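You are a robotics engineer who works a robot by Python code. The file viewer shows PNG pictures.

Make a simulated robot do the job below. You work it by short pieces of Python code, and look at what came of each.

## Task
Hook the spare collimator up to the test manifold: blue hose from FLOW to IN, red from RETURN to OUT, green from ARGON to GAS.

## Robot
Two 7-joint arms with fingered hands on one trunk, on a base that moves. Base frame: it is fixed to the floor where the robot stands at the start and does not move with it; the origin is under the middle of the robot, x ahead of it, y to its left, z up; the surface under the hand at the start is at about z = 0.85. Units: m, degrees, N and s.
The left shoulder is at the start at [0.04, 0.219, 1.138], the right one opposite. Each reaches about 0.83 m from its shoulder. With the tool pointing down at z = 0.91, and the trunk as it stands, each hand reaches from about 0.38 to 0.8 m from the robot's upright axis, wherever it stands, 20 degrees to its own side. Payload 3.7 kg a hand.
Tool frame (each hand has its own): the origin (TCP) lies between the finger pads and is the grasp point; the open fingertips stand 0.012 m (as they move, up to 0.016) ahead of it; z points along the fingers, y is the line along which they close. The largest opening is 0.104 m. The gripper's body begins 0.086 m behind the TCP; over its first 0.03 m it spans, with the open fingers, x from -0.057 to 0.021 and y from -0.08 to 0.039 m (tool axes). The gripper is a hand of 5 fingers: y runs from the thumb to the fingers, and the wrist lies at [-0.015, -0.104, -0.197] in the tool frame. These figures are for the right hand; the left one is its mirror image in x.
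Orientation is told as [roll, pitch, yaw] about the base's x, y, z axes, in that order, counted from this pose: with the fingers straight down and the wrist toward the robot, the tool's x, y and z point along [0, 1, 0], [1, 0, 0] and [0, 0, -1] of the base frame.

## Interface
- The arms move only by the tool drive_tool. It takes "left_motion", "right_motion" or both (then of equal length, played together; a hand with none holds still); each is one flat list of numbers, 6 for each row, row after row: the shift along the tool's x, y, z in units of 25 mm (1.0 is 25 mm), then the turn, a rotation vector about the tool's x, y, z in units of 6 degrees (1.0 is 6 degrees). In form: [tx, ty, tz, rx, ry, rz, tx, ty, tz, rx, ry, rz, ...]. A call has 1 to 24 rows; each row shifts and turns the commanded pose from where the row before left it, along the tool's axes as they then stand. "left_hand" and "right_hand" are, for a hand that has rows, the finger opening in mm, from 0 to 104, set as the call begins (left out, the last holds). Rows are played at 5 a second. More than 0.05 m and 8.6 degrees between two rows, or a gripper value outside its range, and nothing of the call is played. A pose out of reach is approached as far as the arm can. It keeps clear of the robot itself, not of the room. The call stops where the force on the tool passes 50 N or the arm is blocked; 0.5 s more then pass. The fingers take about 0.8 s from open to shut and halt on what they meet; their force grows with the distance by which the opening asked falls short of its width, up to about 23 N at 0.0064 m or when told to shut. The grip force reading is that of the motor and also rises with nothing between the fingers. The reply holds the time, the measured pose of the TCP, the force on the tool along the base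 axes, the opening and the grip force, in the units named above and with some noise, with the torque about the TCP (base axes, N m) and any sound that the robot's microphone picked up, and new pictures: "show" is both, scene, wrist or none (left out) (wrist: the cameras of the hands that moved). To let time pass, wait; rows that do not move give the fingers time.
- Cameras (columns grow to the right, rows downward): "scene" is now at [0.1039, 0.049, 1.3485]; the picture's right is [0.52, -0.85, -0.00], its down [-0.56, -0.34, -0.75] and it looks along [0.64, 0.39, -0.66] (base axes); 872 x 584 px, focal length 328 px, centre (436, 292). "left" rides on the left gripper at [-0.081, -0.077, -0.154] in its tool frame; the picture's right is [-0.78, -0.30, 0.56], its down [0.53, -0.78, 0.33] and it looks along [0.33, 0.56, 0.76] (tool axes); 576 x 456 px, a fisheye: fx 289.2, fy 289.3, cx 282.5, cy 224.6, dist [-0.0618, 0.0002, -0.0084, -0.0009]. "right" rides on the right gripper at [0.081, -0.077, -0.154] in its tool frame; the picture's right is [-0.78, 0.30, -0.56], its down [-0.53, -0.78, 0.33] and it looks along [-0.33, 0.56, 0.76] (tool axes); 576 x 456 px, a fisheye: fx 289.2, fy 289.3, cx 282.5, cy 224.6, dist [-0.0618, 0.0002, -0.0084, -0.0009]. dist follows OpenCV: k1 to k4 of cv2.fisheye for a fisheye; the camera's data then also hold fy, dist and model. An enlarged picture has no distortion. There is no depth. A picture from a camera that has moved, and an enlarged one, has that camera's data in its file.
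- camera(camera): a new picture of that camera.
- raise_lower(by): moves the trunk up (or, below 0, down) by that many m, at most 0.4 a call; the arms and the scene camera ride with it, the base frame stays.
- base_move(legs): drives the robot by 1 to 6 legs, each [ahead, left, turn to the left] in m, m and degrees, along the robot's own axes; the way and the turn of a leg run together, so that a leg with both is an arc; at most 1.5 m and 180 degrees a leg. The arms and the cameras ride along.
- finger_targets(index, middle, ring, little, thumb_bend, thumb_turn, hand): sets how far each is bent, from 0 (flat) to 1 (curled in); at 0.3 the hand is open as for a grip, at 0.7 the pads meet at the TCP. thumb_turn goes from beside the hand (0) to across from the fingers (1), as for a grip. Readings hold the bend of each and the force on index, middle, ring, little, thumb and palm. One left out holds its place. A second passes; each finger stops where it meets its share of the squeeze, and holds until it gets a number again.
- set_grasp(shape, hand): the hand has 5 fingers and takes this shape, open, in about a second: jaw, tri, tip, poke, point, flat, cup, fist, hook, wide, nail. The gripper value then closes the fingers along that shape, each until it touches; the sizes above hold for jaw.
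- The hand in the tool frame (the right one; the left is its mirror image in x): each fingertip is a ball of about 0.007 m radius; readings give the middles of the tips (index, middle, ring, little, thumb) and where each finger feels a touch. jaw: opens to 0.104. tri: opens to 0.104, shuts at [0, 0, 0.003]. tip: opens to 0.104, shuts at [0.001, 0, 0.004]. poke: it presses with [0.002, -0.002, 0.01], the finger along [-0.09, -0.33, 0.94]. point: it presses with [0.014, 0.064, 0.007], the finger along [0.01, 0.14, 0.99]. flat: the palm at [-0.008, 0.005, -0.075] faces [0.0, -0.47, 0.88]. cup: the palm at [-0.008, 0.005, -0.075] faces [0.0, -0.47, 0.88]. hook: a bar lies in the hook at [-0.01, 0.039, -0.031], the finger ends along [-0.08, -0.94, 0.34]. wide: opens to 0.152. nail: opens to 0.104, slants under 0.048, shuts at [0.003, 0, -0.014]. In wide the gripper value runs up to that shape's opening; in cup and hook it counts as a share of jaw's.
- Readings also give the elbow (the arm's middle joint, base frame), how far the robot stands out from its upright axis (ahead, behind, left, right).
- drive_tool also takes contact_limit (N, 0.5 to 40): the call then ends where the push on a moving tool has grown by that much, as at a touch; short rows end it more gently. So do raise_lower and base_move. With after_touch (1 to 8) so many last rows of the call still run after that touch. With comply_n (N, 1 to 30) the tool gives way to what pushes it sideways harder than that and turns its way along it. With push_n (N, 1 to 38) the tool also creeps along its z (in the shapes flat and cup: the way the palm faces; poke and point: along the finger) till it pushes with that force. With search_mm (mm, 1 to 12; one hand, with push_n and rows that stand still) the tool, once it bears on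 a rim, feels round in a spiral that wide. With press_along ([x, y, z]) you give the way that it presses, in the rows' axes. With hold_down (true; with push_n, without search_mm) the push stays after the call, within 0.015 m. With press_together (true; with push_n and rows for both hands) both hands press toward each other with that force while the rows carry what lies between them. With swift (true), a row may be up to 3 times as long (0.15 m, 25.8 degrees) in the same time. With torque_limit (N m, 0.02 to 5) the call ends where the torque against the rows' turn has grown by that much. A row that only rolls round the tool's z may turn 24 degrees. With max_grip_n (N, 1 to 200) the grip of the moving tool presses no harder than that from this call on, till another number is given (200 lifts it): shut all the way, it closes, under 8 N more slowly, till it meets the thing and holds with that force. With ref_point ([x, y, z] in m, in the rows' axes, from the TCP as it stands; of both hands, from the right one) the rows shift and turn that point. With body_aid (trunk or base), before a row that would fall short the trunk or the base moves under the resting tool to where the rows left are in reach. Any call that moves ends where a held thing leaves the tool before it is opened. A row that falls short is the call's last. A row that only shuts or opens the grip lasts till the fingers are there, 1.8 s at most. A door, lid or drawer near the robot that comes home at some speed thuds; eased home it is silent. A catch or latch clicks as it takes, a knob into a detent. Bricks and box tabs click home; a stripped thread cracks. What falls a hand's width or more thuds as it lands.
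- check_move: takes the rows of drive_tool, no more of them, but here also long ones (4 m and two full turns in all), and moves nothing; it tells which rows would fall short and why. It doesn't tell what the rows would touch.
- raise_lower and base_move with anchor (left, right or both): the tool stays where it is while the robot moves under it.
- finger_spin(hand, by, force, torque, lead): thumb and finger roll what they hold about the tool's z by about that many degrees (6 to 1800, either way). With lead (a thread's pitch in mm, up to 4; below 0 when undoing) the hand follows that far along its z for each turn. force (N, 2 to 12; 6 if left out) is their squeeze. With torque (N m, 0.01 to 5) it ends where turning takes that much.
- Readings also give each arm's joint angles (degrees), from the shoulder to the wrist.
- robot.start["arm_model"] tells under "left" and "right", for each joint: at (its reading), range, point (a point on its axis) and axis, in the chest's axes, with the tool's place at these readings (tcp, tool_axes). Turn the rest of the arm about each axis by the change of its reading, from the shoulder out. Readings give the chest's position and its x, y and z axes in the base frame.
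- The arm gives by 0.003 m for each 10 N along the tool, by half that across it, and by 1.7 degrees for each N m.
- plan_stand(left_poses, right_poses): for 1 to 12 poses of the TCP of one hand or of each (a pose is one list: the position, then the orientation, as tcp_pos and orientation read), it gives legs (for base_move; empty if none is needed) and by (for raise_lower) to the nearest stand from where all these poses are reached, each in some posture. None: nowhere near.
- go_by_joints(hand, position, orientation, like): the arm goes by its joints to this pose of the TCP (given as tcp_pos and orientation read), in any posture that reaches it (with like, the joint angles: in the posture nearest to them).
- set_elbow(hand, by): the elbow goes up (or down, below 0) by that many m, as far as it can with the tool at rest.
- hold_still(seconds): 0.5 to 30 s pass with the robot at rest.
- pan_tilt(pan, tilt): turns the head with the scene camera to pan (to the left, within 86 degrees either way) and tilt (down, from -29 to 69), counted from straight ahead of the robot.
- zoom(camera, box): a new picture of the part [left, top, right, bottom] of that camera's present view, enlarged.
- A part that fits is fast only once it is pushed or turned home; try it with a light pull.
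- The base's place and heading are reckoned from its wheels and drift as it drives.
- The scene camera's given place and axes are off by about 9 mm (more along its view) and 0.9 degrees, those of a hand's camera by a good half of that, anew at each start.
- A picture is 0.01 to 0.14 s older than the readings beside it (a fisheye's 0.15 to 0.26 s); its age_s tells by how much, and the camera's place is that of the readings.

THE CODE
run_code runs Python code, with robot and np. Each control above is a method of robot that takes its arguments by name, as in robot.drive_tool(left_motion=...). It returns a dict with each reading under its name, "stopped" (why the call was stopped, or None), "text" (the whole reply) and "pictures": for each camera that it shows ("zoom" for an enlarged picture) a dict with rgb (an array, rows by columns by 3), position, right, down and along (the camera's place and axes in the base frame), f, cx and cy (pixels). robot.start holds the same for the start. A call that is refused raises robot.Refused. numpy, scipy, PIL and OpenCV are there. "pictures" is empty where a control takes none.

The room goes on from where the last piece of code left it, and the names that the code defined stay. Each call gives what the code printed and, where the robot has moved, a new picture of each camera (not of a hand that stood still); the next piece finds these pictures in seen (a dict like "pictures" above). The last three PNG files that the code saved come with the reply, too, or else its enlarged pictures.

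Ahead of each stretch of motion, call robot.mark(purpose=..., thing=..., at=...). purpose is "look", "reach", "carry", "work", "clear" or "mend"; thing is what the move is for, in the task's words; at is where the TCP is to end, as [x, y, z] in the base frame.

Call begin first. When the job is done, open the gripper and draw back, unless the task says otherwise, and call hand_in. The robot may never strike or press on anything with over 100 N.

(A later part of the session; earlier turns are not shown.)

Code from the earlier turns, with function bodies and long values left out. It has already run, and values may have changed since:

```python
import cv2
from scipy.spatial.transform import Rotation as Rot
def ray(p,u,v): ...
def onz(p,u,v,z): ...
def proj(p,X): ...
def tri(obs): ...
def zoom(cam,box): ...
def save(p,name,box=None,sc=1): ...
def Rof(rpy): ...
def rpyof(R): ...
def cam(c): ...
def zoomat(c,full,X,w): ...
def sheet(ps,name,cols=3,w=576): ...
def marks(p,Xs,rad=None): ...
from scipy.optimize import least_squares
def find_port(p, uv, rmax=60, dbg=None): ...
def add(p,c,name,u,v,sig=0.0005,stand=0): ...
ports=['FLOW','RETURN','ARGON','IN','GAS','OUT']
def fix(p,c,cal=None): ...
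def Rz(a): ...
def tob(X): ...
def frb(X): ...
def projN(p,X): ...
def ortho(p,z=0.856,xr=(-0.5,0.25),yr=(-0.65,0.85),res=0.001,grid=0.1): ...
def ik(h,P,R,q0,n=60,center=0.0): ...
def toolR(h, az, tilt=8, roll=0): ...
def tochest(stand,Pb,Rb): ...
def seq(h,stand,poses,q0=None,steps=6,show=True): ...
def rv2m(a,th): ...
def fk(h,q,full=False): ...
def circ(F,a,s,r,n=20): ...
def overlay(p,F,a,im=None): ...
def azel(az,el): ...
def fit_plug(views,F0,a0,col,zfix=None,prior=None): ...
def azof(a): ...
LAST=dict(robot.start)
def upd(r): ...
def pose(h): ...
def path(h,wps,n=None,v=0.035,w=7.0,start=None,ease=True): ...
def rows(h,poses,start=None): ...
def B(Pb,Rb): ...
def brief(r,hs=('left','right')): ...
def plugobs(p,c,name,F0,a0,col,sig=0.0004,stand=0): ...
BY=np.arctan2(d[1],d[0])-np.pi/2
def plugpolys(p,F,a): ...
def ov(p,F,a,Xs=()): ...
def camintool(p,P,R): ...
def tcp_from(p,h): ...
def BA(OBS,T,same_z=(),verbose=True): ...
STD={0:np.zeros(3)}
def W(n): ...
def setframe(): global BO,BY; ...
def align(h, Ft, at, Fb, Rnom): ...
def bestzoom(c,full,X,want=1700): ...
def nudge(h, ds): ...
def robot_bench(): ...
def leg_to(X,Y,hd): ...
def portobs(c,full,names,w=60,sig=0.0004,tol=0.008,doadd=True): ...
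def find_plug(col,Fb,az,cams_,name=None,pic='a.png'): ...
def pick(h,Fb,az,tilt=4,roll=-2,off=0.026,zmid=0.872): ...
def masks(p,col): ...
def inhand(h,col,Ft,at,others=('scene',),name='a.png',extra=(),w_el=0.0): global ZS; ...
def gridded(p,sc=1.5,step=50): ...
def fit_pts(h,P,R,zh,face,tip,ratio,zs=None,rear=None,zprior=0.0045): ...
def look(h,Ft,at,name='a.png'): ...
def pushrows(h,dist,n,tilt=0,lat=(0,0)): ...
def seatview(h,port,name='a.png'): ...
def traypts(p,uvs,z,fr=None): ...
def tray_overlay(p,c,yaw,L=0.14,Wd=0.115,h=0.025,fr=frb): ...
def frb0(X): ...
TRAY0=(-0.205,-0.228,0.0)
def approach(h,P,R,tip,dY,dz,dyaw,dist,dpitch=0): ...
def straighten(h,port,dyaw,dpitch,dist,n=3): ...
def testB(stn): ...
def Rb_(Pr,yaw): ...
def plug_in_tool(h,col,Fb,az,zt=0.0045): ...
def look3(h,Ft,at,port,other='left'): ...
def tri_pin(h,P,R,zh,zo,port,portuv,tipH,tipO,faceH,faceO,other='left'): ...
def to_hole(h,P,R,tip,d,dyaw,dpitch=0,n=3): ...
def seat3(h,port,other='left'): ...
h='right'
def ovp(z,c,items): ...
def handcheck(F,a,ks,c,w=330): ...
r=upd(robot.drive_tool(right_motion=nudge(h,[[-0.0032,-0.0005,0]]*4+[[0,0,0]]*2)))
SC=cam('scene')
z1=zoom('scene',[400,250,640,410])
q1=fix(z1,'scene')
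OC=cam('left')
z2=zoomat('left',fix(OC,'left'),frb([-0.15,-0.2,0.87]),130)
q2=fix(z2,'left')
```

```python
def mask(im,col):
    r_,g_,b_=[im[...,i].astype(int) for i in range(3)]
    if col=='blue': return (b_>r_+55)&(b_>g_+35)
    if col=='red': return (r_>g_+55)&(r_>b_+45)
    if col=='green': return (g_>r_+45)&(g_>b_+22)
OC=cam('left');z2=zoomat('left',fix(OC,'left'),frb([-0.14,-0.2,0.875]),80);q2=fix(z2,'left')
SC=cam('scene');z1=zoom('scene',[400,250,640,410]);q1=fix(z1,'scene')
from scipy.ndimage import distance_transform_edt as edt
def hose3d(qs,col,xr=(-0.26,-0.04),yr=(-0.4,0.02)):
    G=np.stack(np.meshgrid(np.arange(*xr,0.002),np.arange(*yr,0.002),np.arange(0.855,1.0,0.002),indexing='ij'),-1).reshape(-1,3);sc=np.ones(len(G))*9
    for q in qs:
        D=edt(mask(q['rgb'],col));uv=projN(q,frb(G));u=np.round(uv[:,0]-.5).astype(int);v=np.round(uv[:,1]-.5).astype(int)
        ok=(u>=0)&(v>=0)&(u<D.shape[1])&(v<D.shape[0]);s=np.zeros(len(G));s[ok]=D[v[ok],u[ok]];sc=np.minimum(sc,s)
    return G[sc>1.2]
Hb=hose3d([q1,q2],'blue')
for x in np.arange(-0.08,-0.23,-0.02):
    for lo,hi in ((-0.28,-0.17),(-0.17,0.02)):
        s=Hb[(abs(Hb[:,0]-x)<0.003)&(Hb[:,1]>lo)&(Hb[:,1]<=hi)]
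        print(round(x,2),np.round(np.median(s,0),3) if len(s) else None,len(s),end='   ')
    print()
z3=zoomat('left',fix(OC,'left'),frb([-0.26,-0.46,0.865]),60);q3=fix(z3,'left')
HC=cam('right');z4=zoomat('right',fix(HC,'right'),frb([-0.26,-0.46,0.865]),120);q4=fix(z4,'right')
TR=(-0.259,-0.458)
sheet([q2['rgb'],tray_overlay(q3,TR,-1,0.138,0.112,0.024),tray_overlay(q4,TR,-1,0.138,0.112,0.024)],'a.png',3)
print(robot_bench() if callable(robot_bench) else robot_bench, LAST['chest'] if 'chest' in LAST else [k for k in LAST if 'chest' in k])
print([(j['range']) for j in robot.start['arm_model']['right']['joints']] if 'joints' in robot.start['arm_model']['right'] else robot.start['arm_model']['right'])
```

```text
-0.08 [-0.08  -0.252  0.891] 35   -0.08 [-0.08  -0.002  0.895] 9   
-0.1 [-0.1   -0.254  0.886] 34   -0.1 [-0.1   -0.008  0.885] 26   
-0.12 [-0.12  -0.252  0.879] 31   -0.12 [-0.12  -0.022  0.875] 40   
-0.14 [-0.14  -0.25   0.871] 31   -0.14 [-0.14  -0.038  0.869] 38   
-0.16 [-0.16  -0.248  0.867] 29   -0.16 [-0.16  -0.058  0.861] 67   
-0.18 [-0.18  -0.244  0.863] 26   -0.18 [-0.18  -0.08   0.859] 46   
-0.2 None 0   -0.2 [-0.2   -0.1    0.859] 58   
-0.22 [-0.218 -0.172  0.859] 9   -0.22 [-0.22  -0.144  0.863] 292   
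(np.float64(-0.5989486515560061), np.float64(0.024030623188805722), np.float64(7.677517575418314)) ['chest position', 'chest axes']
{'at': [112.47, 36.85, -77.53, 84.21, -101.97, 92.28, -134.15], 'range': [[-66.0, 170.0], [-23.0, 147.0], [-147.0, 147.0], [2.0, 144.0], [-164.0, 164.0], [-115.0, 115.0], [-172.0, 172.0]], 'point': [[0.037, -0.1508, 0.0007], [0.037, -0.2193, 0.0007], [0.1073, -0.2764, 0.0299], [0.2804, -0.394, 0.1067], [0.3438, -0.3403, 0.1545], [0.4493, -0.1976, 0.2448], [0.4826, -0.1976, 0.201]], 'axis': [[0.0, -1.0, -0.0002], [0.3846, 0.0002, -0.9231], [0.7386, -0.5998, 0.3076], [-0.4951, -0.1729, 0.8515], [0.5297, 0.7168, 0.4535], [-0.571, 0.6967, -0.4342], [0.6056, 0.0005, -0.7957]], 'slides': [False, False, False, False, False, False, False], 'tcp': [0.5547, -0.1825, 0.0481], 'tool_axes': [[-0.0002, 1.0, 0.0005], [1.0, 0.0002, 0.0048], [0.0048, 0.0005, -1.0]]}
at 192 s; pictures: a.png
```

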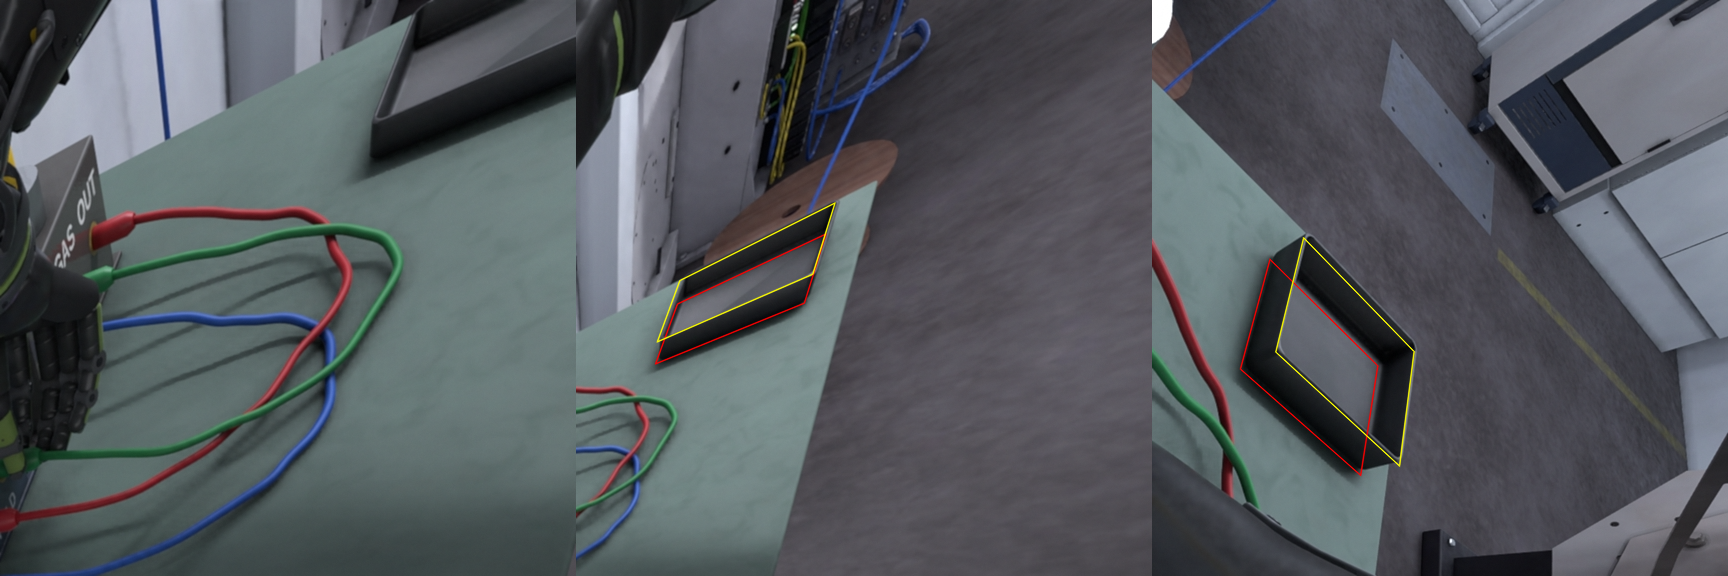

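```python
print(LAST['chest position'],LAST['chest axes'])
rb=robot_bench();stand=(rb[0],rb[1],rb[2],LAST['chest position'][2])
def ypr(yaw,lean=0,side=0):
    # fingers down, y along bench azimuth yaw; lean>0 moves the wrist further behind the thumb side
    R0=np.array([[0,1,0],[1,0,0],[0,0,-1.]]).T
    return Rz(np.radians(yaw))@Rot.from_rotvec([0,-np.radians(lean),0]).as_matrix()@Rot.from_rotvec([np.radians(side),0,0]).as_matrix()@R0
print(np.round(ypr(-90,15),2), ypr(-90,15)@[-0.015,-0.104,-0.197])
ql=LAST['left_joint angles'];qr=LAST['right_joint angles']
for yaw,lean in ((-90,0),(-90,15),(-75,10),(-60,10)):
    print(yaw,lean)
    o=seq('left',stand,[('over',[-0.13,-0.1,1.0],ypr(yaw*0.8,lean)),('grasp',[-0.12,-0.252,0.868],ypr(yaw,lean)),('lift',[-0.11,-0.25,0.95],ypr(yaw,lean))],ql)
for yaw in (0,-15,-30):
    print('right',yaw)
    o=seq('right',stand,[('over',[-0.2,-0.35,1.0],ypr(-55)),('pre',[-0.328,-0.465,0.92],ypr(yaw)),('grasp',[-0.328,-0.465,0.871],ypr(yaw)),('mid',[-0.33,-0.28,0.871],ypr(0)),('end',[-0.28,-0.235,0.871],ypr(0))],qr)
```

```text
[0.0768, -0.1555, 1.132] [[0.8963, 0.4435, -0.0029], [-0.4435, 0.8963, -0.0007], [0.0023, 0.0019, 1.0]]
[[ 1.    0.    0.  ]
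 [ 0.   -0.97 -0.26]
 [ 0.    0.26 -0.97]] [-0.015   0.1514  0.1634]
-90 0
over       err 0.000 margin  22.7 [ 96.  -0. -86.  75.  98. -58.  -5.] elbow [-0.28  0.27  1.17]
grasp      err 0.154 margin   0.0 [ 80. -23. -89.  30. 106. -57. -44.] elbow [-0.29  0.14  1.09]
lift       err 0.167 margin   0.0 [ 91. -23. -87.  27. 113. -63. -43.] elbow [-0.29  0.14  1.14]
-90 15
over       err 0.000 margin  31.7 [ 91.   9. -86.  86.  93. -42.  -3.] elbow [-0.28  0.32  1.14]
grasp      err 0.105 margin   0.0 [ 75. -23. -86.  28. 117. -49. -59.] elbow [-0.3   0.14  1.06]
lift       err 0.097 margin   0.0 [ 87. -23. -88.  29. 126. -52. -55.] elbow [-0.29  0.14  1.12]
-75 10
over       err 0.000 margin  29.4 [ 96.   6. -89.  89.  81. -46.  21.] elbow [-0.28  0.3   1.17]
grasp      err 0.045 margin   0.0 [ 77. -23. -90.  42.  94. -41. -23.] elbow [-0.3   0.14  1.07]
lift       err 0.042 margin   0.0 [ 88. -23. -88.  42. 103. -45. -21.] elbow [-0.29  0.14  1.12]
-60 10
over       err 0.000 margin  28.2 [ 98.   5. -92.  93.  68. -51.  43.] elbow [-0.28  0.3   1.18]
grasp      err 0.009 margin   0.0 [ 78. -23. -93.  53.  69. -39.  14.] elbow [-0.3   0.14  1.07]
lift       err 0.005 margin   0.0 [ 88. -23. -88.  53.  78. -45.  12.] elbow [-0.29  0.14  1.12]
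right 0
over       err 0.000 margin   7.1 [ 137.   86. -124.  133. -115.  108.  -79.] elbow [-0.46 -0.5   1.15]
pre        err 0.073 margin   0.0 [  92.  138.  -94.  127.  -90.   53. -172.] elbow [-0.72 -0.44  1.12]
grasp      err 0.061 margin   0.0 [  68.  134.  -98.  126.  -90.   25. -172.] elbow [-0.69 -0.45  1.21]
mid        err 0.202 margin   0.0 [  79.  127. -108.  144. -145.   50. -122.] elbow [-0.67 -0.47  1.16]
end        err 0.149 margin   0.0 [  94.  101. -117.  144. -147.   68. -106.] elbow [-0.54 -0.51  1.12]
right -15
over       err 0.000 margin   7.1 [ 137.   86. -124.  133. -115.  108.  -79.] elbow [-0.46 -0.5   1.15]
pre        err 0.000 margin   8.2 [  94.  139.  -95.  133. -106.   55. -160.] elbow [-0.73 -0.44  1.12]
grasp      err 0.000 margin  12.9 [  68.  134.  -98.  131. -119.   29. -142.] elbow [-0.69 -0.45  1.21]
mid        err 0.202 margin   0.0 [  79.  127. -108.  144. -145.   51. -122.] elbow [-0.67 -0.47  1.16]
end        err 0.149 margin   0.0 [  94.  101. -117.  144. -147.   68. -106.] elbow [-0.54 -0.51  1.12]
right -30
over       err 0.000 margin   7.1 [ 137.   86. -124.  133. -115.  108.  -79.] elbow [-0.46 -0.5   1.15]
pre        err 0.000 margin   6.8 [ 107.  138.  -99.  137. -119.   71. -141.] elbow [-0.71 -0.44  1.07]
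grasp      err 0.000 margin   8.4 [  82.  134. -103.  136. -131.   48. -124.] elbow [-0.7  -0.45  1.16]
mid        err 0.201 margin   0.0 [  80.  127. -109.  144. -145.   51. -123.] elbow [-0.67 -0.47  1.16]
end        err 0.149 margin   0.0 [  94.  101. -117.  144. -147.   68. -106.] elbow [-0.54 -0.51  1.12]
at 192 s; pictures: none, as the robot has not moved
```

```python
print('no base move:')
o=seq('left',stand,[('over',[-0.13,0.0,0.96],ypr(-55,0)),('grasp',[-0.115,-0.018,0.868],ypr(-55,0)),('lift',[-0.13,-0.04,0.95],ypr(-45,0)),('slide',[-0.18,-0.11,0.96],ypr(-30,0))],ql)
for az_ in (0,20):
    o=seq('right',stand,[('over',[-0.2,-0.35,1.0],toolR('right',az_,0,0)),('pre',[-0.30,-0.515,0.92],toolR('right',az_,0,0)),('grasp',[-0.30,-0.515,0.871],toolR('right',az_,0,0)),('mid',[-0.29,-0.36,0.871],toolR('right',0,0,0)),('end',[-0.255,-0.288,0.871],toolR('right',0,0,0))],qr)
res=[]
for X in (-0.66,-0.72,-0.78):
  for Y in (-0.1,-0.18,-0.26):
    for hd in (8,-5,-18):
        st=(X,Y,hd,stand[3])
        a=seq('left',st,[('over',[-0.15,-0.15,1.0],ypr(-60,8)),('grasp',[-0.12,-0.252,0.868],ypr(-80,8)),('lift',[-0.11,-0.25,0.95],ypr(-80,8))],ql,steps=3,show=False)
        b=seq('right',st,[('pre',[-0.328,-0.465,0.92],ypr(0)),('grasp',[-0.328,-0.465,0.871],ypr(0)),('mid',[-0.33,-0.28,0.871],ypr(0)),('end',[-0.28,-0.235,0.871],ypr(0))],qr,steps=3,show=False)
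        res.append((min(x[1] for x in a+b),max(x[0] for x in a+b),X,Y,hd,min(x[1] for x in a),min(x[1] for x in b)))
for x in sorted(res,reverse=True)[:8]: print(np.round(x,3))
q=fix(SC,'scene');print('floor hose',tob(onz(q,685,480,0.0)),tob(onz(q,735,530,0.0)))
save(ortho(q,0.0,(-1.1,0.3),(-1.2,0.5),0.002,0.2),'a.png')
```

```text
no base move:
over       err 0.000 margin  40.4 [ 94.  17. -91.  95.  83. -54.  19.] elbow [-0.3   0.36  1.16]
grasp      err 0.000 margin  35.8 [ 85.  13. -97.  88.  75. -46.  18.] elbow [-0.29  0.34  1.11]
lift       err 0.000 margin  33.0 [ 94.  10. -93.  94.  73. -57.  38.] elbow [-0.28  0.32  1.16]
slide      err 0.000 margin  19.3 [ 98.  -4. -93.  96.  64. -69.  69.] elbow [-0.28  0.25  1.18]
over       err 0.001 margin   0.0 [ 138.   71. -132.  122.  -99.  115.  -41.] elbow [-0.41 -0.47  1.21]
pre        err 0.000 margin  15.8 [  85.  112.  -90.  126. -126.   99.  -70.] elbow [-0.59 -0.5   1.14]
grasp      err 0.000 margin  19.0 [  73.  110.  -92.  125. -129.   89.  -61.] elbow [-0.58 -0.5   1.16]
mid        err 0.000 margin   2.5 [  67.   88.  -84.  140. -122.  112.  -31.] elbow [-0.46 -0.5   1.12]
end        err 0.000 margin   8.9 [ 110.   64. -129.  135. -107.  106.  -13.] elbow [-0.35 -0.45  1.17]
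over       err 0.000 margin   2.5 [ 137.   79. -127.  129. -110.  112.  -62.] elbow [-0.43 -0.49  1.18]
pre        err 0.000 margin  14.5 [ 103.  121. -101.  129. -132.   91.  -95.] elbow [-0.64 -0.49  1.1 ]
grasp      err 0.000 margin  15.9 [ 101.  120. -111.  128. -138.   84.  -89.] elbow [-0.63 -0.49  1.1 ]
mid        err 0.000 margin   3.5 [  96.   88. -113.  140. -121.  112.  -30.] elbow [-0.46 -0.5   1.13]
end        err 0.000 margin   8.9 [ 111.   64. -129.  135. -106.  105.  -13.] elbow [-0.35 -0.45  1.17]
[ 27.896   0.     -0.78   -0.1   -18.     28.39   27.896]
[ 26.452   0.     -0.78   -0.18  -18.     45.058  26.452]
[ 21.762   0.     -0.72   -0.18  -18.     43.195  21.762]
[ 20.7     0.     -0.72   -0.1   -18.     47.022  20.7  ]
[ 17.72    0.     -0.72   -0.26  -18.     42.905  17.72 ]
[15.     0.017 -0.78  -0.18  -5.    15.    23.781]
[ 14.953   0.     -0.78   -0.26  -18.     46.145  14.953]
[14.294  0.044 -0.78  -0.1   -5.    14.294 22.841]
floor hose [-0.2042 -0.9488  0.    ] [-0.3684 -1.0087  0.    ]
at 192 s; pictures: a.png
```

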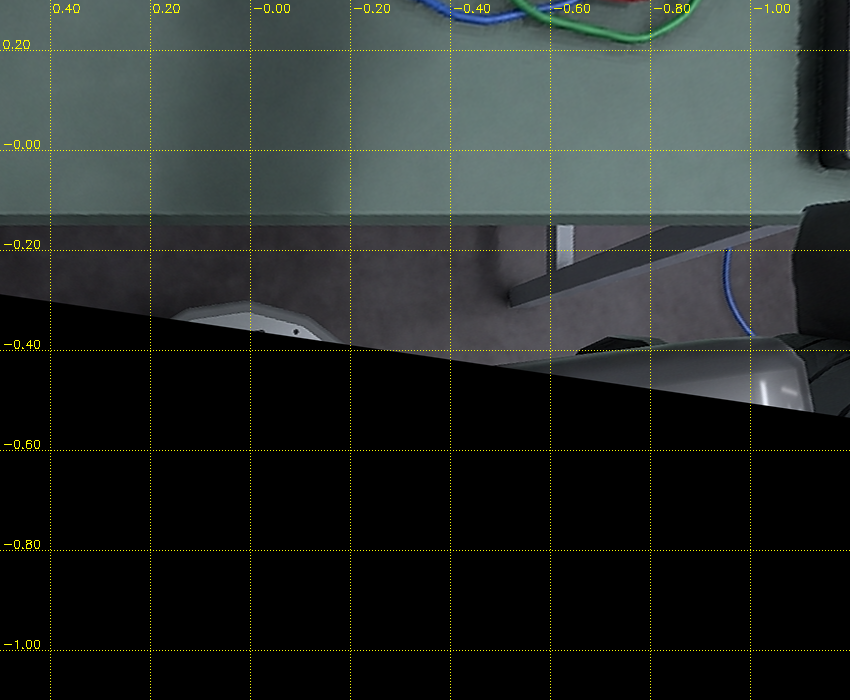

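```python
ims=[]
for c in ('left','right'):
    q=fix(cam(c),c);im=ortho(q,0.0,(-1.4,0.0),(-0.9,0.6),0.002,0.2)
    for (x,y),colr in (((rb[0],rb[1]),(0,255,0)),((-0.75,-0.14),(255,0,0))):
        cv2.circle(im,(int((0.6-y)/0.002),int((0-x)/0.002)),int(0.29/0.002),colr,1)
    ims.append(im)
sheet(ims,'a.png',2)
print([k for k in LAST])
```

```text
['stopped', 'text', 'time_s', 'left_tcp_pos', 'left_orientation', 'left_wrist_force', 'left_wrist_torque', 'left_grip_width', 'left_gripper_force', 'left_shape', 'left_bend', 'left_finger forces', 'left_fingertips', 'left_joint angles', 'left_elbow', 'right_tcp_pos', 'right_orientation', 'right_wrist_force', 'right_wrist_torque', 'right_grip_width', 'right_gripper_force', 'right_shape', 'right_bend', 'right_finger forces', 'right_fingertips', 'right_joint angles', 'right_elbow', 'trunk travel left (down, up)', 'robot x, y, heading', 'stands out', 'chest position', 'chest axes', 'head pan, tilt', 'pictures', 'arm_model', "left joints allow a turn about the tool's z of", "right joints allow a turn about the tool's z of", 'right_touch', 'stopped in row 8 (right hand)', 'left_mean force', 'right_mean force', 'heard', 'left_touch', 'stopped in row 5 (left hand)', 'stopped in row 7 (left hand)', 'stopped in row 6 (left hand)', 'stopped in row 4 (right hand)', 'stopped in row 7 (right hand)', 'stopped in row 9 (right hand)', 'stopped in row 6 (right hand)', 'stopped in row 5 (right hand)']
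at 192 s; pictures: a.png
```

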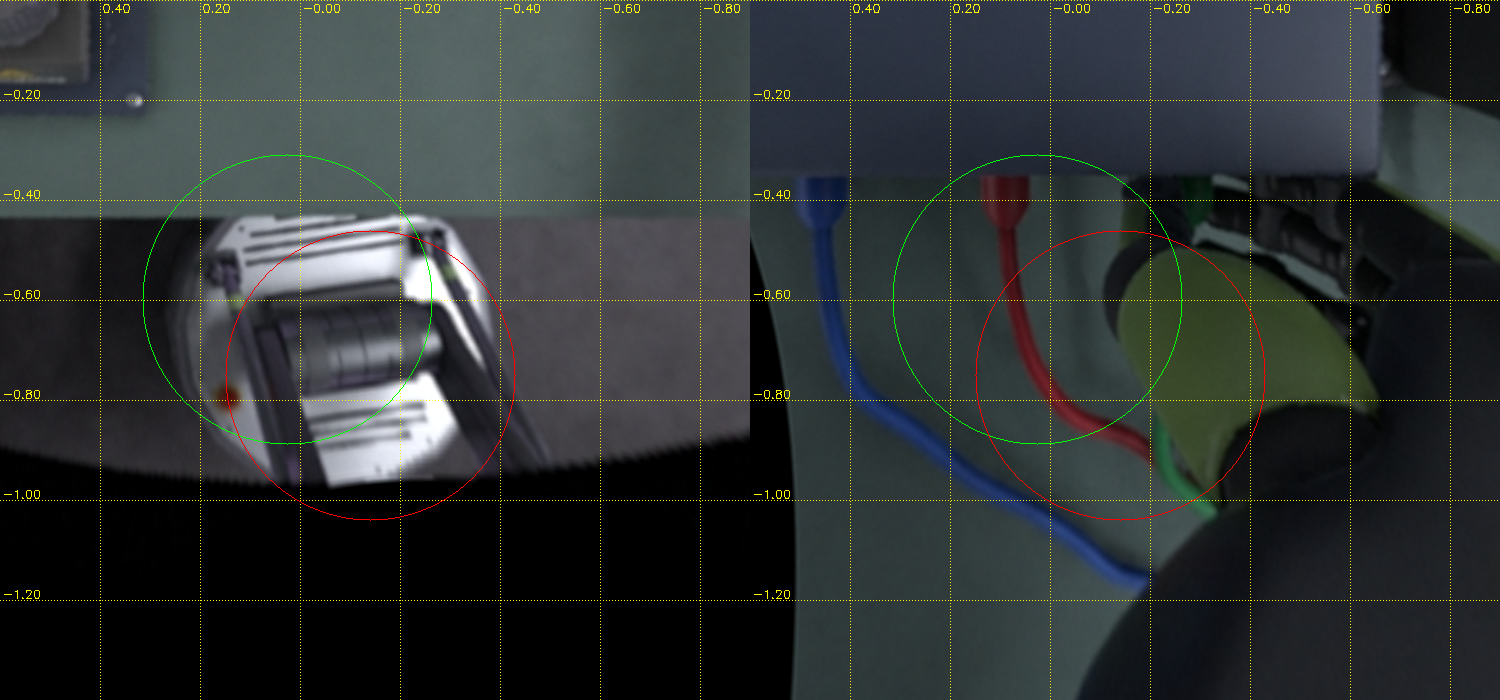

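```python
h='right';P,R=pose(h);P1=P+Rz(BY)@[0.0018,0,0]
P2=P1-0.045*R[:,2]+Rz(BY)@[-0.004,0,0]
up=[(P1,R),(P1,R),(P1+(P2-P1)*0.35,R),(P2,R)]
rest=path(h,[B([-0.05,-0.125,0.985],ypr(-75,-8)),B([-0.085,-0.11,1.0],ypr(-40,0))],v=0.035,w=7.5,start=(P2,R))
mm=rows(h,up+rest);print(len(mm)/6)
c=robot.check_move(right_motion=mm);print(c['text'])
if 'every row is in reach' in c['text']:
    robot.mark(purpose='clear',thing='green plug at ARGON',at=[float(x) for x in np.round(rest[-1][0],3)])
    r=upd(robot.drive_tool(right_motion=mm,right_hand=30));brief(r)
    leg=leg_to(-0.73,-0.15,-18);print(leg,r['stands out'])
    robot.mark(purpose='mend',thing='black tray that the blue hose had pushed away: stand where both hands reach',at=[float(x) for x in np.round(frb([-0.328,-0.462,0.871]),3)])
    r=upd(robot.base_move(legs=[leg]));brief(r);print(robot_bench())
```

```text
13.0
every row is in reach
right fingertips at the last pose, as now bent (base frame): [[0.616, -0.123, 0.994], [0.61, -0.14, 0.994], [0.599, -0.154, 0.998], [0.593, -0.167, 1.012], [0.592, -0.121, 0.996]]
t 195.2 stopped None
left bench [-0.208   0.4253  1.1421] rpy [-0.3, -0.1, -23.9] F [0.3 0.7 0.6] w 0.033 ff [0.0, 0.0, 0.1, 0.0, 0.0, 0.0] q [109.3, 70.9, -75.1, 91.7, 114.0, -88.7, -21.7]
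right bench [-0.088  -0.1096  0.9978] rpy [-0.1, 0.3, -21.7] F [-0.9 -1.2 -0.5] w 0.0295 ff [0.0, 0.1, 0.0, 0.0, 0.0, 0.1] q [115.9, 38.0, -109.9, 110.8, -104.9, 96.7, -63.4]
right joints allow a turn about the tool's z of : [270.0, -80.0]
[-0.1155, -0.1866, -25.68] [0.533, 0.362, 0.577, 0.469]
t 197.5 stopped None
left bench [-0.2074  0.0462  1.143 ] rpy [-0.2, 0.0, -48.8] F [-0.3 -0.4  0.5] w 0.033 ff [0.0, 0.0, 0.0, 0.0, 0.1, 0.0] q [109.3, 70.9, -75.1, 91.7, 114.0, -88.7, -21.7]
right bench [-0.3243 -0.4905  0.9986] rpy [-0.2, 0.2, -46.7] F [-1.2 -0.5 -0.4] w 0.0295 ff [0.0, 0.0, 0.0, 0.0, 0.0, 0.1] q [115.9, 38.0, -110.0, 110.7, -104.9, 96.7, -63.3]
(np.float64(-0.7310623410755182), np.float64(-0.15014475693577434), np.float64(-16.922482424581688))
at 198 s; pictures: scene, right, left
```

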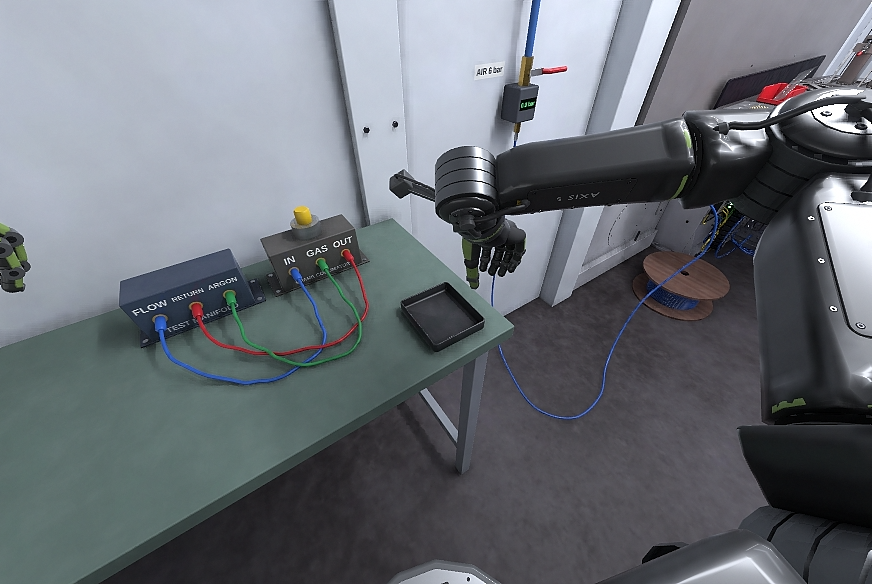

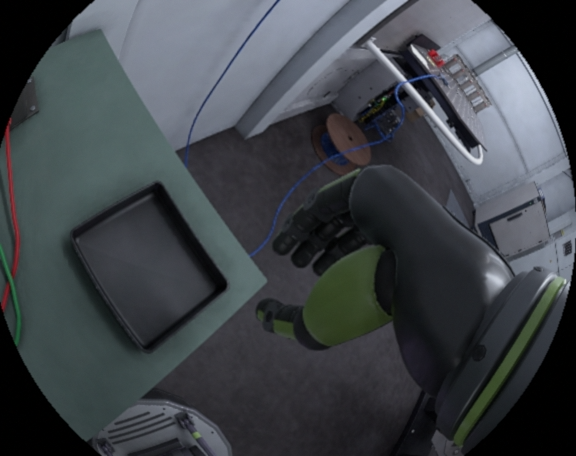

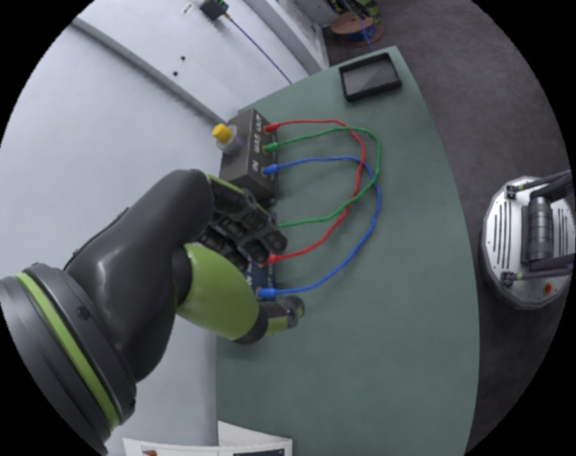

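```python
ax=Rz(BY)@[1,0,0]
def allplugs(q):
    im=q['rgb']
    for k in ports: im=overlay(dict(q,rgb=im),W(k)-0.0005*ax,ax)
    return im
SC=cam('scene');zA=zoom('scene',[135,230,375,390]);qA=fix(zA,'scene')
zB=zoom('scene',[380,265,520,359]);qB=fix(zB,'scene')
OC=cam('left');zC=zoom('left',[245,100,395,250]);qC=fix(zC,'left')
HC=cam('right');zD=zoom('right',[55,165,255,365]);qD=fix(zD,'right')
TR=(-0.259,-0.459)
sheet([allplugs(qA),tray_overlay(qB,TR,-1,0.138,0.112,0.024)],'a.png',2)
sheet([allplugs(qC),tray_overlay(qD,TR,-1,0.138,0.112,0.024)],'b.png',2)
```

```text
at 198 s; pictures: a.png, b.png
```

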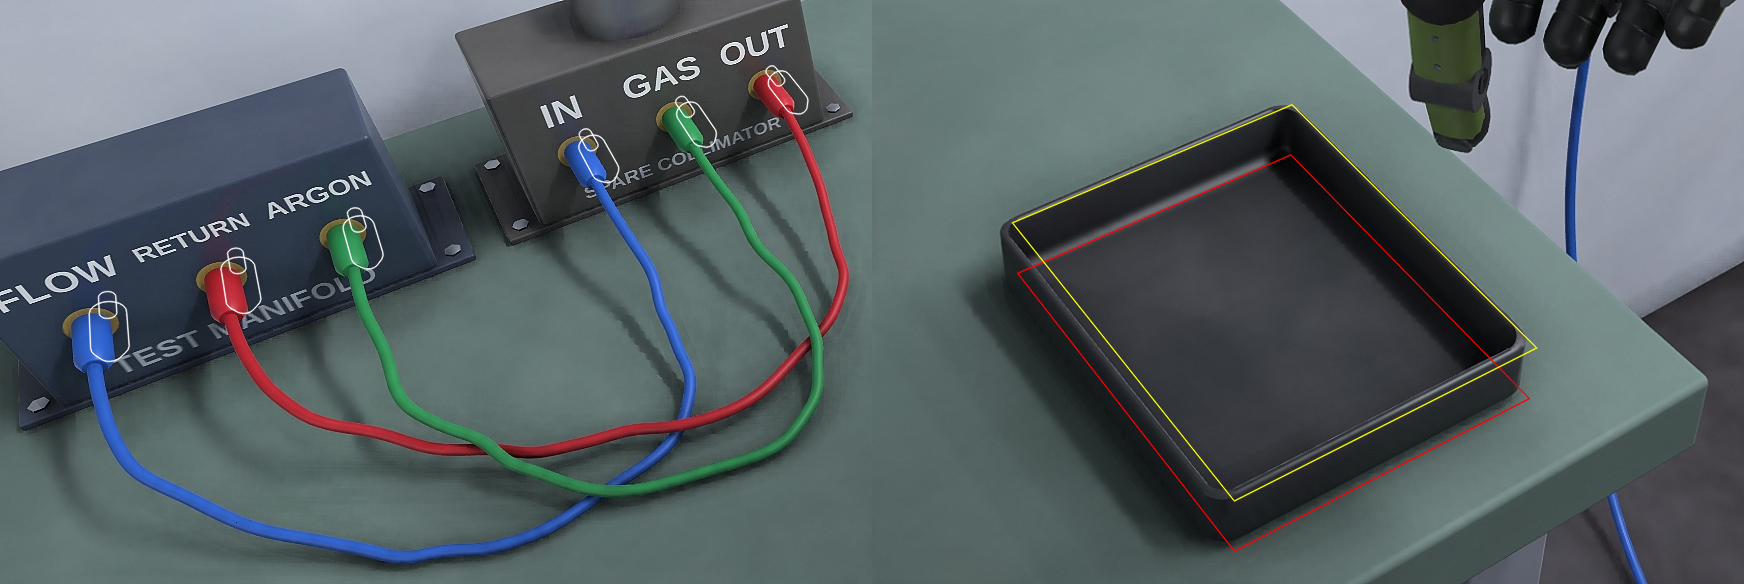

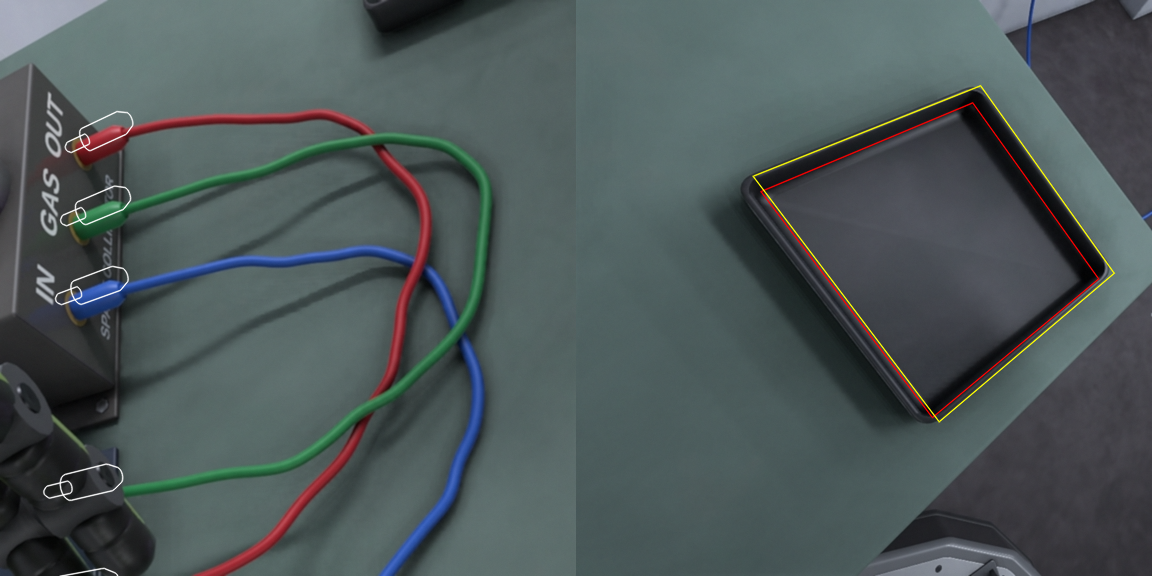

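```python
obs=[(qA,k,0,uv) for k,uv in zip(['FLOW','RETURN','ARGON','IN','GAS','OUT'],[(90,324),(222,277),(344,234),(579,152),(678,117),(769,85)])]
obs+=[(qC,k,0.034,uv) for k,uv in zip(['OUT','GAS','IN'],[(124,133),(122,209),(121,288)])]
obs+=[(qA,k,0.034,uv) for k,uv in zip(['FLOW','RETURN','ARGON','IN','GAS','OUT'],[(94,366),(230,315),(355,270),(597,179),(698,143),(789,110)])]
STD[3]=STD[2].copy();CUR=3
def rs(x):
    STD[3]=x;setframe();a=Rz(BY)@[1,0,0]
    return np.concatenate([proj(q,W(k)-d*a)-np.array(uv) for q,k,d,uv in obs])
sol=least_squares(rs,STD[2].copy(),x_scale=0.01);print(sol.x-STD[2],np.round(rs(sol.x),1));ax=Rz(BY)@[1,0,0]
print(robot_bench());brief(dict(LAST,stopped=None)) if False else print(tob(pose('left')[0]),tob(pose('right')[0]))
Hb=hose3d([qA,qC],'blue')
for x in np.arange(-0.08,-0.2,-0.02):
    s=Hb[(abs(Hb[:,0]-x)<0.003)&(Hb[:,1]>-0.28)&(Hb[:,1]<=-0.17)];print(np.round(np.median(s,0),3) if len(s) else None,len(s))
TR=(-0.259,-0.459)
sheet([allplugs(qA),tray_overlay(qB,TR,-1,0.138,0.112,0.024)],'a.png',2)
sheet([allplugs(qC),tray_overlay(qD,TR,-1,0.138,0.112,0.024)],'b.png',2)
print(np.round(LAST['left_fingertips'],3));P,R=pose('left');print(np.round((np.array(LAST['left_fingertips'])-P)@R,3))
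```

```text
[-0.0038  0.0069  0.0182] [ 0.7 -0.2  0.3  0.1  0.  -0.1 -0.5 -2.2 -2.5 -1.7 -2.7 -2.   1.1 -3.   1.9 -4.   1.7 -1.9 -0.1 -0.7 -0.2  0.4  0.3 -0.6 -1.1  1.  -2.9  0.5 -1.3
 -0.6]
(np.float64(-0.7294405890227212), np.float64(-0.1447208721086167), np.float64(-17.962792622924262))
[-0.2023  0.0421  1.143 ] [-0.3289 -0.4924  0.9986]
[-0.08  -0.252  0.887] 43
[-0.1   -0.254  0.881] 43
[-0.12  -0.25   0.873] 33
[-0.14  -0.248  0.869] 32
[-0.16  -0.248  0.863] 36
[-0.18  -0.242  0.859] 29
[[-0.006  0.023  0.004]
 [ 0.011  0.024  0.003]
 [ 0.028  0.023  0.001]
 [ 0.043  0.025 -0.012]
 [-0.    -0.024  0.003]]
[[-0.306 -0.321  1.14 ]
 [-0.292 -0.311  1.141]
 [-0.28  -0.299  1.143]
 [-0.267 -0.29   1.156]
 [-0.332 -0.282  1.141]]
at 198 s; pictures: a.png, b.png
```

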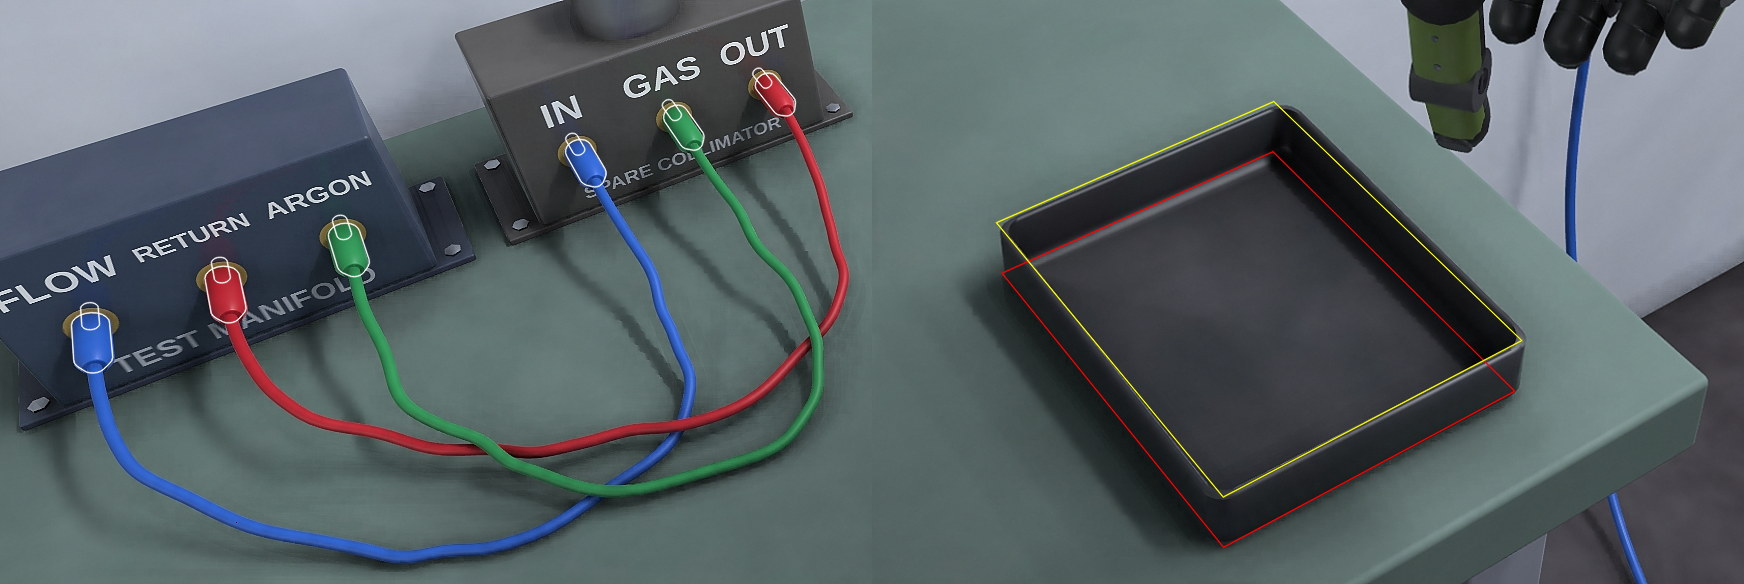

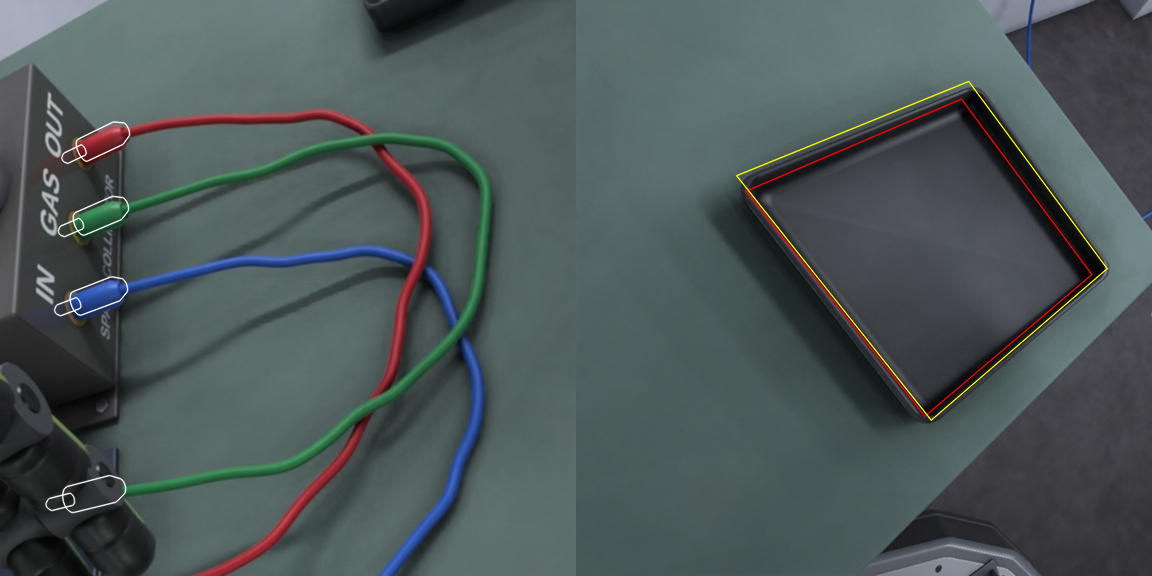

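```python
RL=ypr(-84,6);RR=ypr(-1)
GL=np.array([-0.11,-0.2515,0.869]);GR=np.array([-0.328,-0.464,0.871])
N=14
pl=path('left',[B([-0.165,-0.12,1.06],ypr(-68,3)),B([-0.118,-0.235,0.965],ypr(-82,6)),B(GL+[0,0,0.045],RL)],n=N)
pr=path('right',[B(GR+[0,-0.004,0.075],ypr(-8)),B(GR+[0,0,0.04],RR)],n=N)
ml=rows('left',pl+[pl[-1]]*2);mr=rows('right',pr+[pr[-1]]*2)
c=robot.check_move(left_motion=ml,right_motion=mr);print(c['text'])
if 'every row is in reach' in c['text']:
    robot.mark(purpose='mend',thing='black tray and the hose loops that lie over its place',at=[float(x) for x in np.round(frb(GL),3)])
    r=upd(robot.drive_tool(left_motion=ml,right_motion=mr,left_hand=28,right_hand=30));brief(r)
    SC=cam('scene');LC=cam('left');HC=cam('right')
    qA=fix(zoom('scene',[200,210,500,410]),'scene');qC=fix(zoomat('left',fix(LC,'left'),frb(GL),200),'left');qD=fix(zoomat('right',fix(HC,'right'),frb(GR),200),'right')
    def dots(q,Xs,im=None):
        im=(q['rgb'] if im is None else im).copy()
        for X in Xs: cv2.drawMarker(im,tuple(int(v) for v in proj(q,X)),(255,255,0),0,9,1)
        return im
    Xs=[frb(x) for x in ([-0.08,-0.252,0.889],[-0.1,-0.254,0.883],[-0.12,-0.251,0.876],[-0.14,-0.249,0.87])]
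    sheet([dots(qC,Xs),tray_overlay(qD,(-0.261,-0.4605),-1,0.138,0.112,0.024)],'a.png',2)
```

```text
every row is in reach
left fingertips at the last pose, as now bent (base frame): [[0.628, -0.287, 0.913], [0.644, -0.281, 0.913], [0.659, -0.273, 0.917], [0.672, -0.267, 0.929], [0.613, -0.242, 0.909]]
right fingertips at the last pose, as now bent (base frame): [[0.508, -0.52, 0.908], [0.514, -0.536, 0.908], [0.52, -0.552, 0.911], [0.525, -0.565, 0.924], [0.467, -0.54, 0.909]]
t 201.4 stopped None
left bench [-0.1115 -0.2529  0.9124] rpy [0.2, -6.1, -64.6] F [0.3 0.4 0.4] w 0.0274 ff [0.0, 0.1, 0.1, 0.0, 0.0, 0.1] q [81.0, 28.8, -79.4, 63.1, 106.1, -56.4, -40.3]
right bench [-0.328  -0.4624  0.912 ] rpy [0.2, 0.0, 18.5] F [ 0.4 -0.  -1.2] w 0.0295 ff [0.0, 0.1, 0.0, 0.1, 0.0, 0.0] q [105.6, 54.4, -113.9, 119.6, -120.2, 53.0, -119.3]
left_mean force : [-0.01, 0.09, 0.13]
right_mean force : [0.11, -0.04, 0.13]
left joints allow a turn about the tool's z of : [30.0, -160.0]
right joints allow a turn about the tool's z of : [320.0, -30.0]
at 201 s; pictures: scene, right, left, a.png
```

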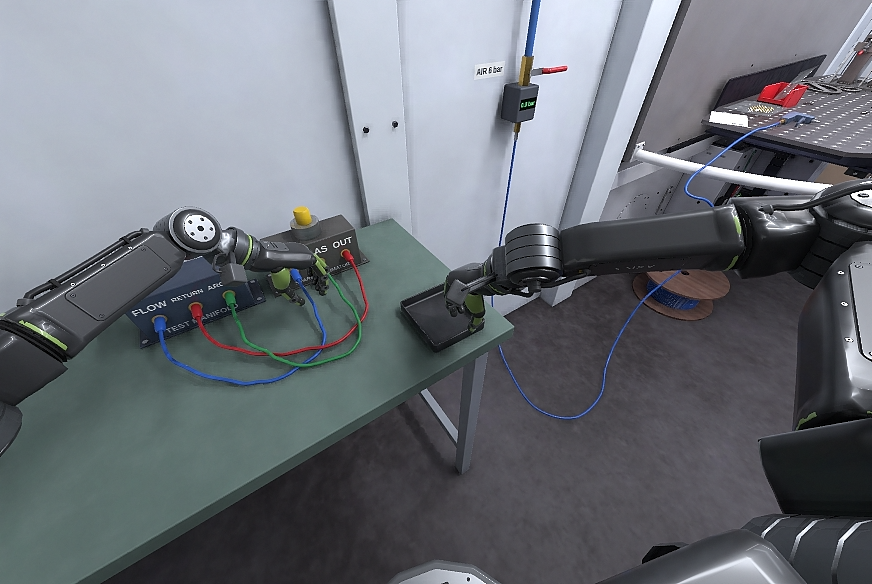

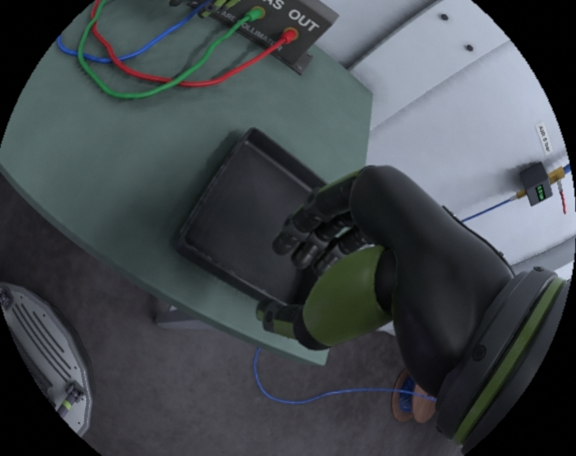

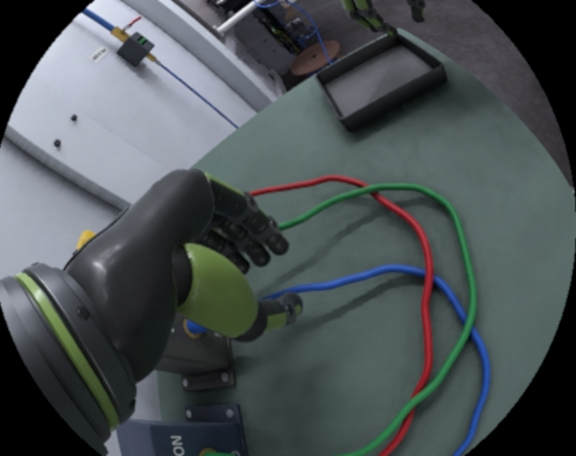

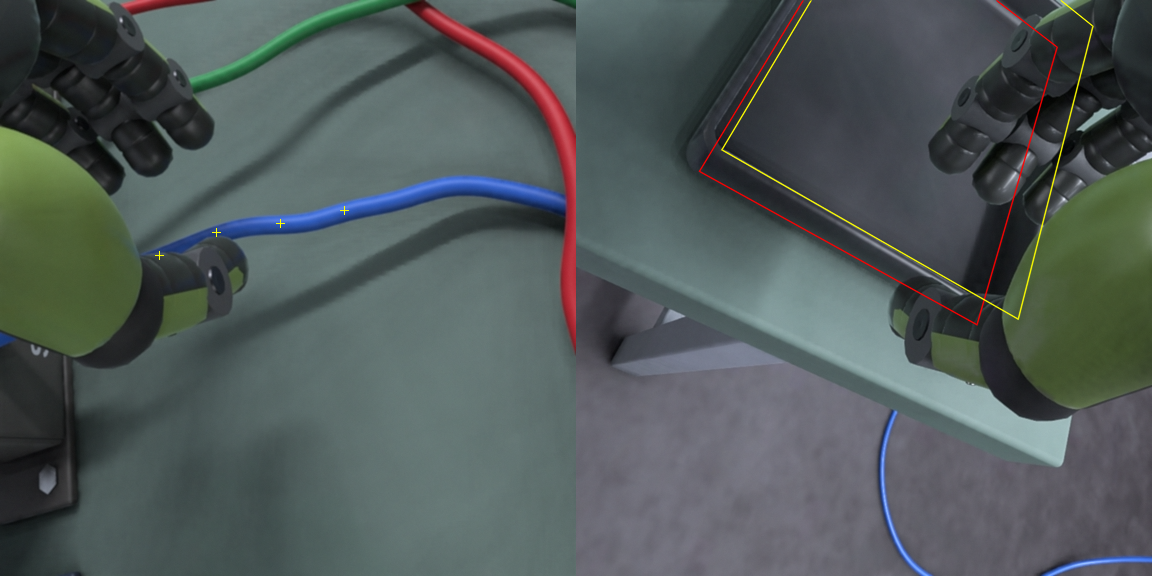

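```python
ml=nudge('left',[[0,0.0003,-0.010],[0,0.0003,-0.014],[0,0,-0.012],[0,0,-0.0075]]);mr=nudge('right',[[0,0,-0.010],[0,0,-0.013],[0,0,-0.011],[0,0,-0.007]])
r=upd(robot.drive_tool(left_motion=ml,right_motion=mr));brief(r)
if r['stopped'] is None and max(np.linalg.norm(r[k+'_wrist_force']) for k in ('left','right'))<6:
    r=upd(robot.drive_tool(left_motion=[0]*36,right_motion=[0]*36,left_hand=0,right_hand=0,max_grip_n=10));brief(r)
SC=cam('scene');LC=cam('left');HC=cam('right')
qC=fix(zoomat('left',fix(LC,'left'),frb(GL),140),'left');qD=fix(zoomat('right',fix(HC,'right'),frb(GR+[0.04,0,0]),260),'right');qE=zoomat('scene',fix(SC,'scene'),frb(GL),90)
sheet([qC,tray_overlay(qD,(-0.261,-0.4605),-1,0.138,0.112,0.024),qE['rgb'][:576,148:724]],'a.png',3)
```

```text
t 202.6 stopped None
left bench [-0.1109 -0.2527  0.8699] rpy [0.3, -6.1, -64.6] F [0.2 0.  0.9] w 0.0274 ff [0.0, 0.0, 0.0, 0.1, 0.0, 0.0] q [77.3, 28.0, -80.6, 61.2, 106.6, -52.8, -43.9]
right bench [-0.3267 -0.4627  0.8715] rpy [0.2, 0.0, 18.5] F [-1.2  0.1  0.2] w 0.0295 ff [0.1, 0.0, 0.0, 0.0, 0.0, 0.1] q [99.7, 53.5, -115.1, 118.3, -127.8, 50.4, -115.7]
left joints allow a turn about the tool's z of : [30.0, -160.0]
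right joints allow a turn about the tool's z of : [320.0, -30.0]
t 205.2 stopped None
left bench [-0.1097 -0.2528  0.8723] rpy [0.3, -6.1, -64.6] F [ 2.2 -0.3  0.8] w 0.0002 ff [0.0, 0.0, 0.0, 0.0, 0.1, 0.0] q [77.4, 28.0, -80.6, 61.1, 106.7, -52.9, -44.0]
right bench [-0.3269 -0.4629  0.8714] rpy [0.2, 0.1, 18.5] F [0.  0.1 0.7] w 0.0 ff [5.3, 1.7, 0.8, 0.1, 8.0, 0.0] q [99.7, 53.6, -115.0, 118.4, -127.8, 50.4, -115.6]
left_mean force : [0.89, -0.09, 0.13]
right_mean force : [-0.04, -0.13, 0.05]
right_touch : [[0.0062, 0.003, 0.0039], [-0.0102, 0.0011, 0.0035], [-0.0272, -0.0018, -0.0003], None, [-0.0001, -0.0009, 0.0032]]
left joints allow a turn about the tool's z of : [30.0, -160.0]
right joints allow a turn about the tool's z of : [320.0, -30.0]
at 205 s; pictures: scene, right, left, a.png
```

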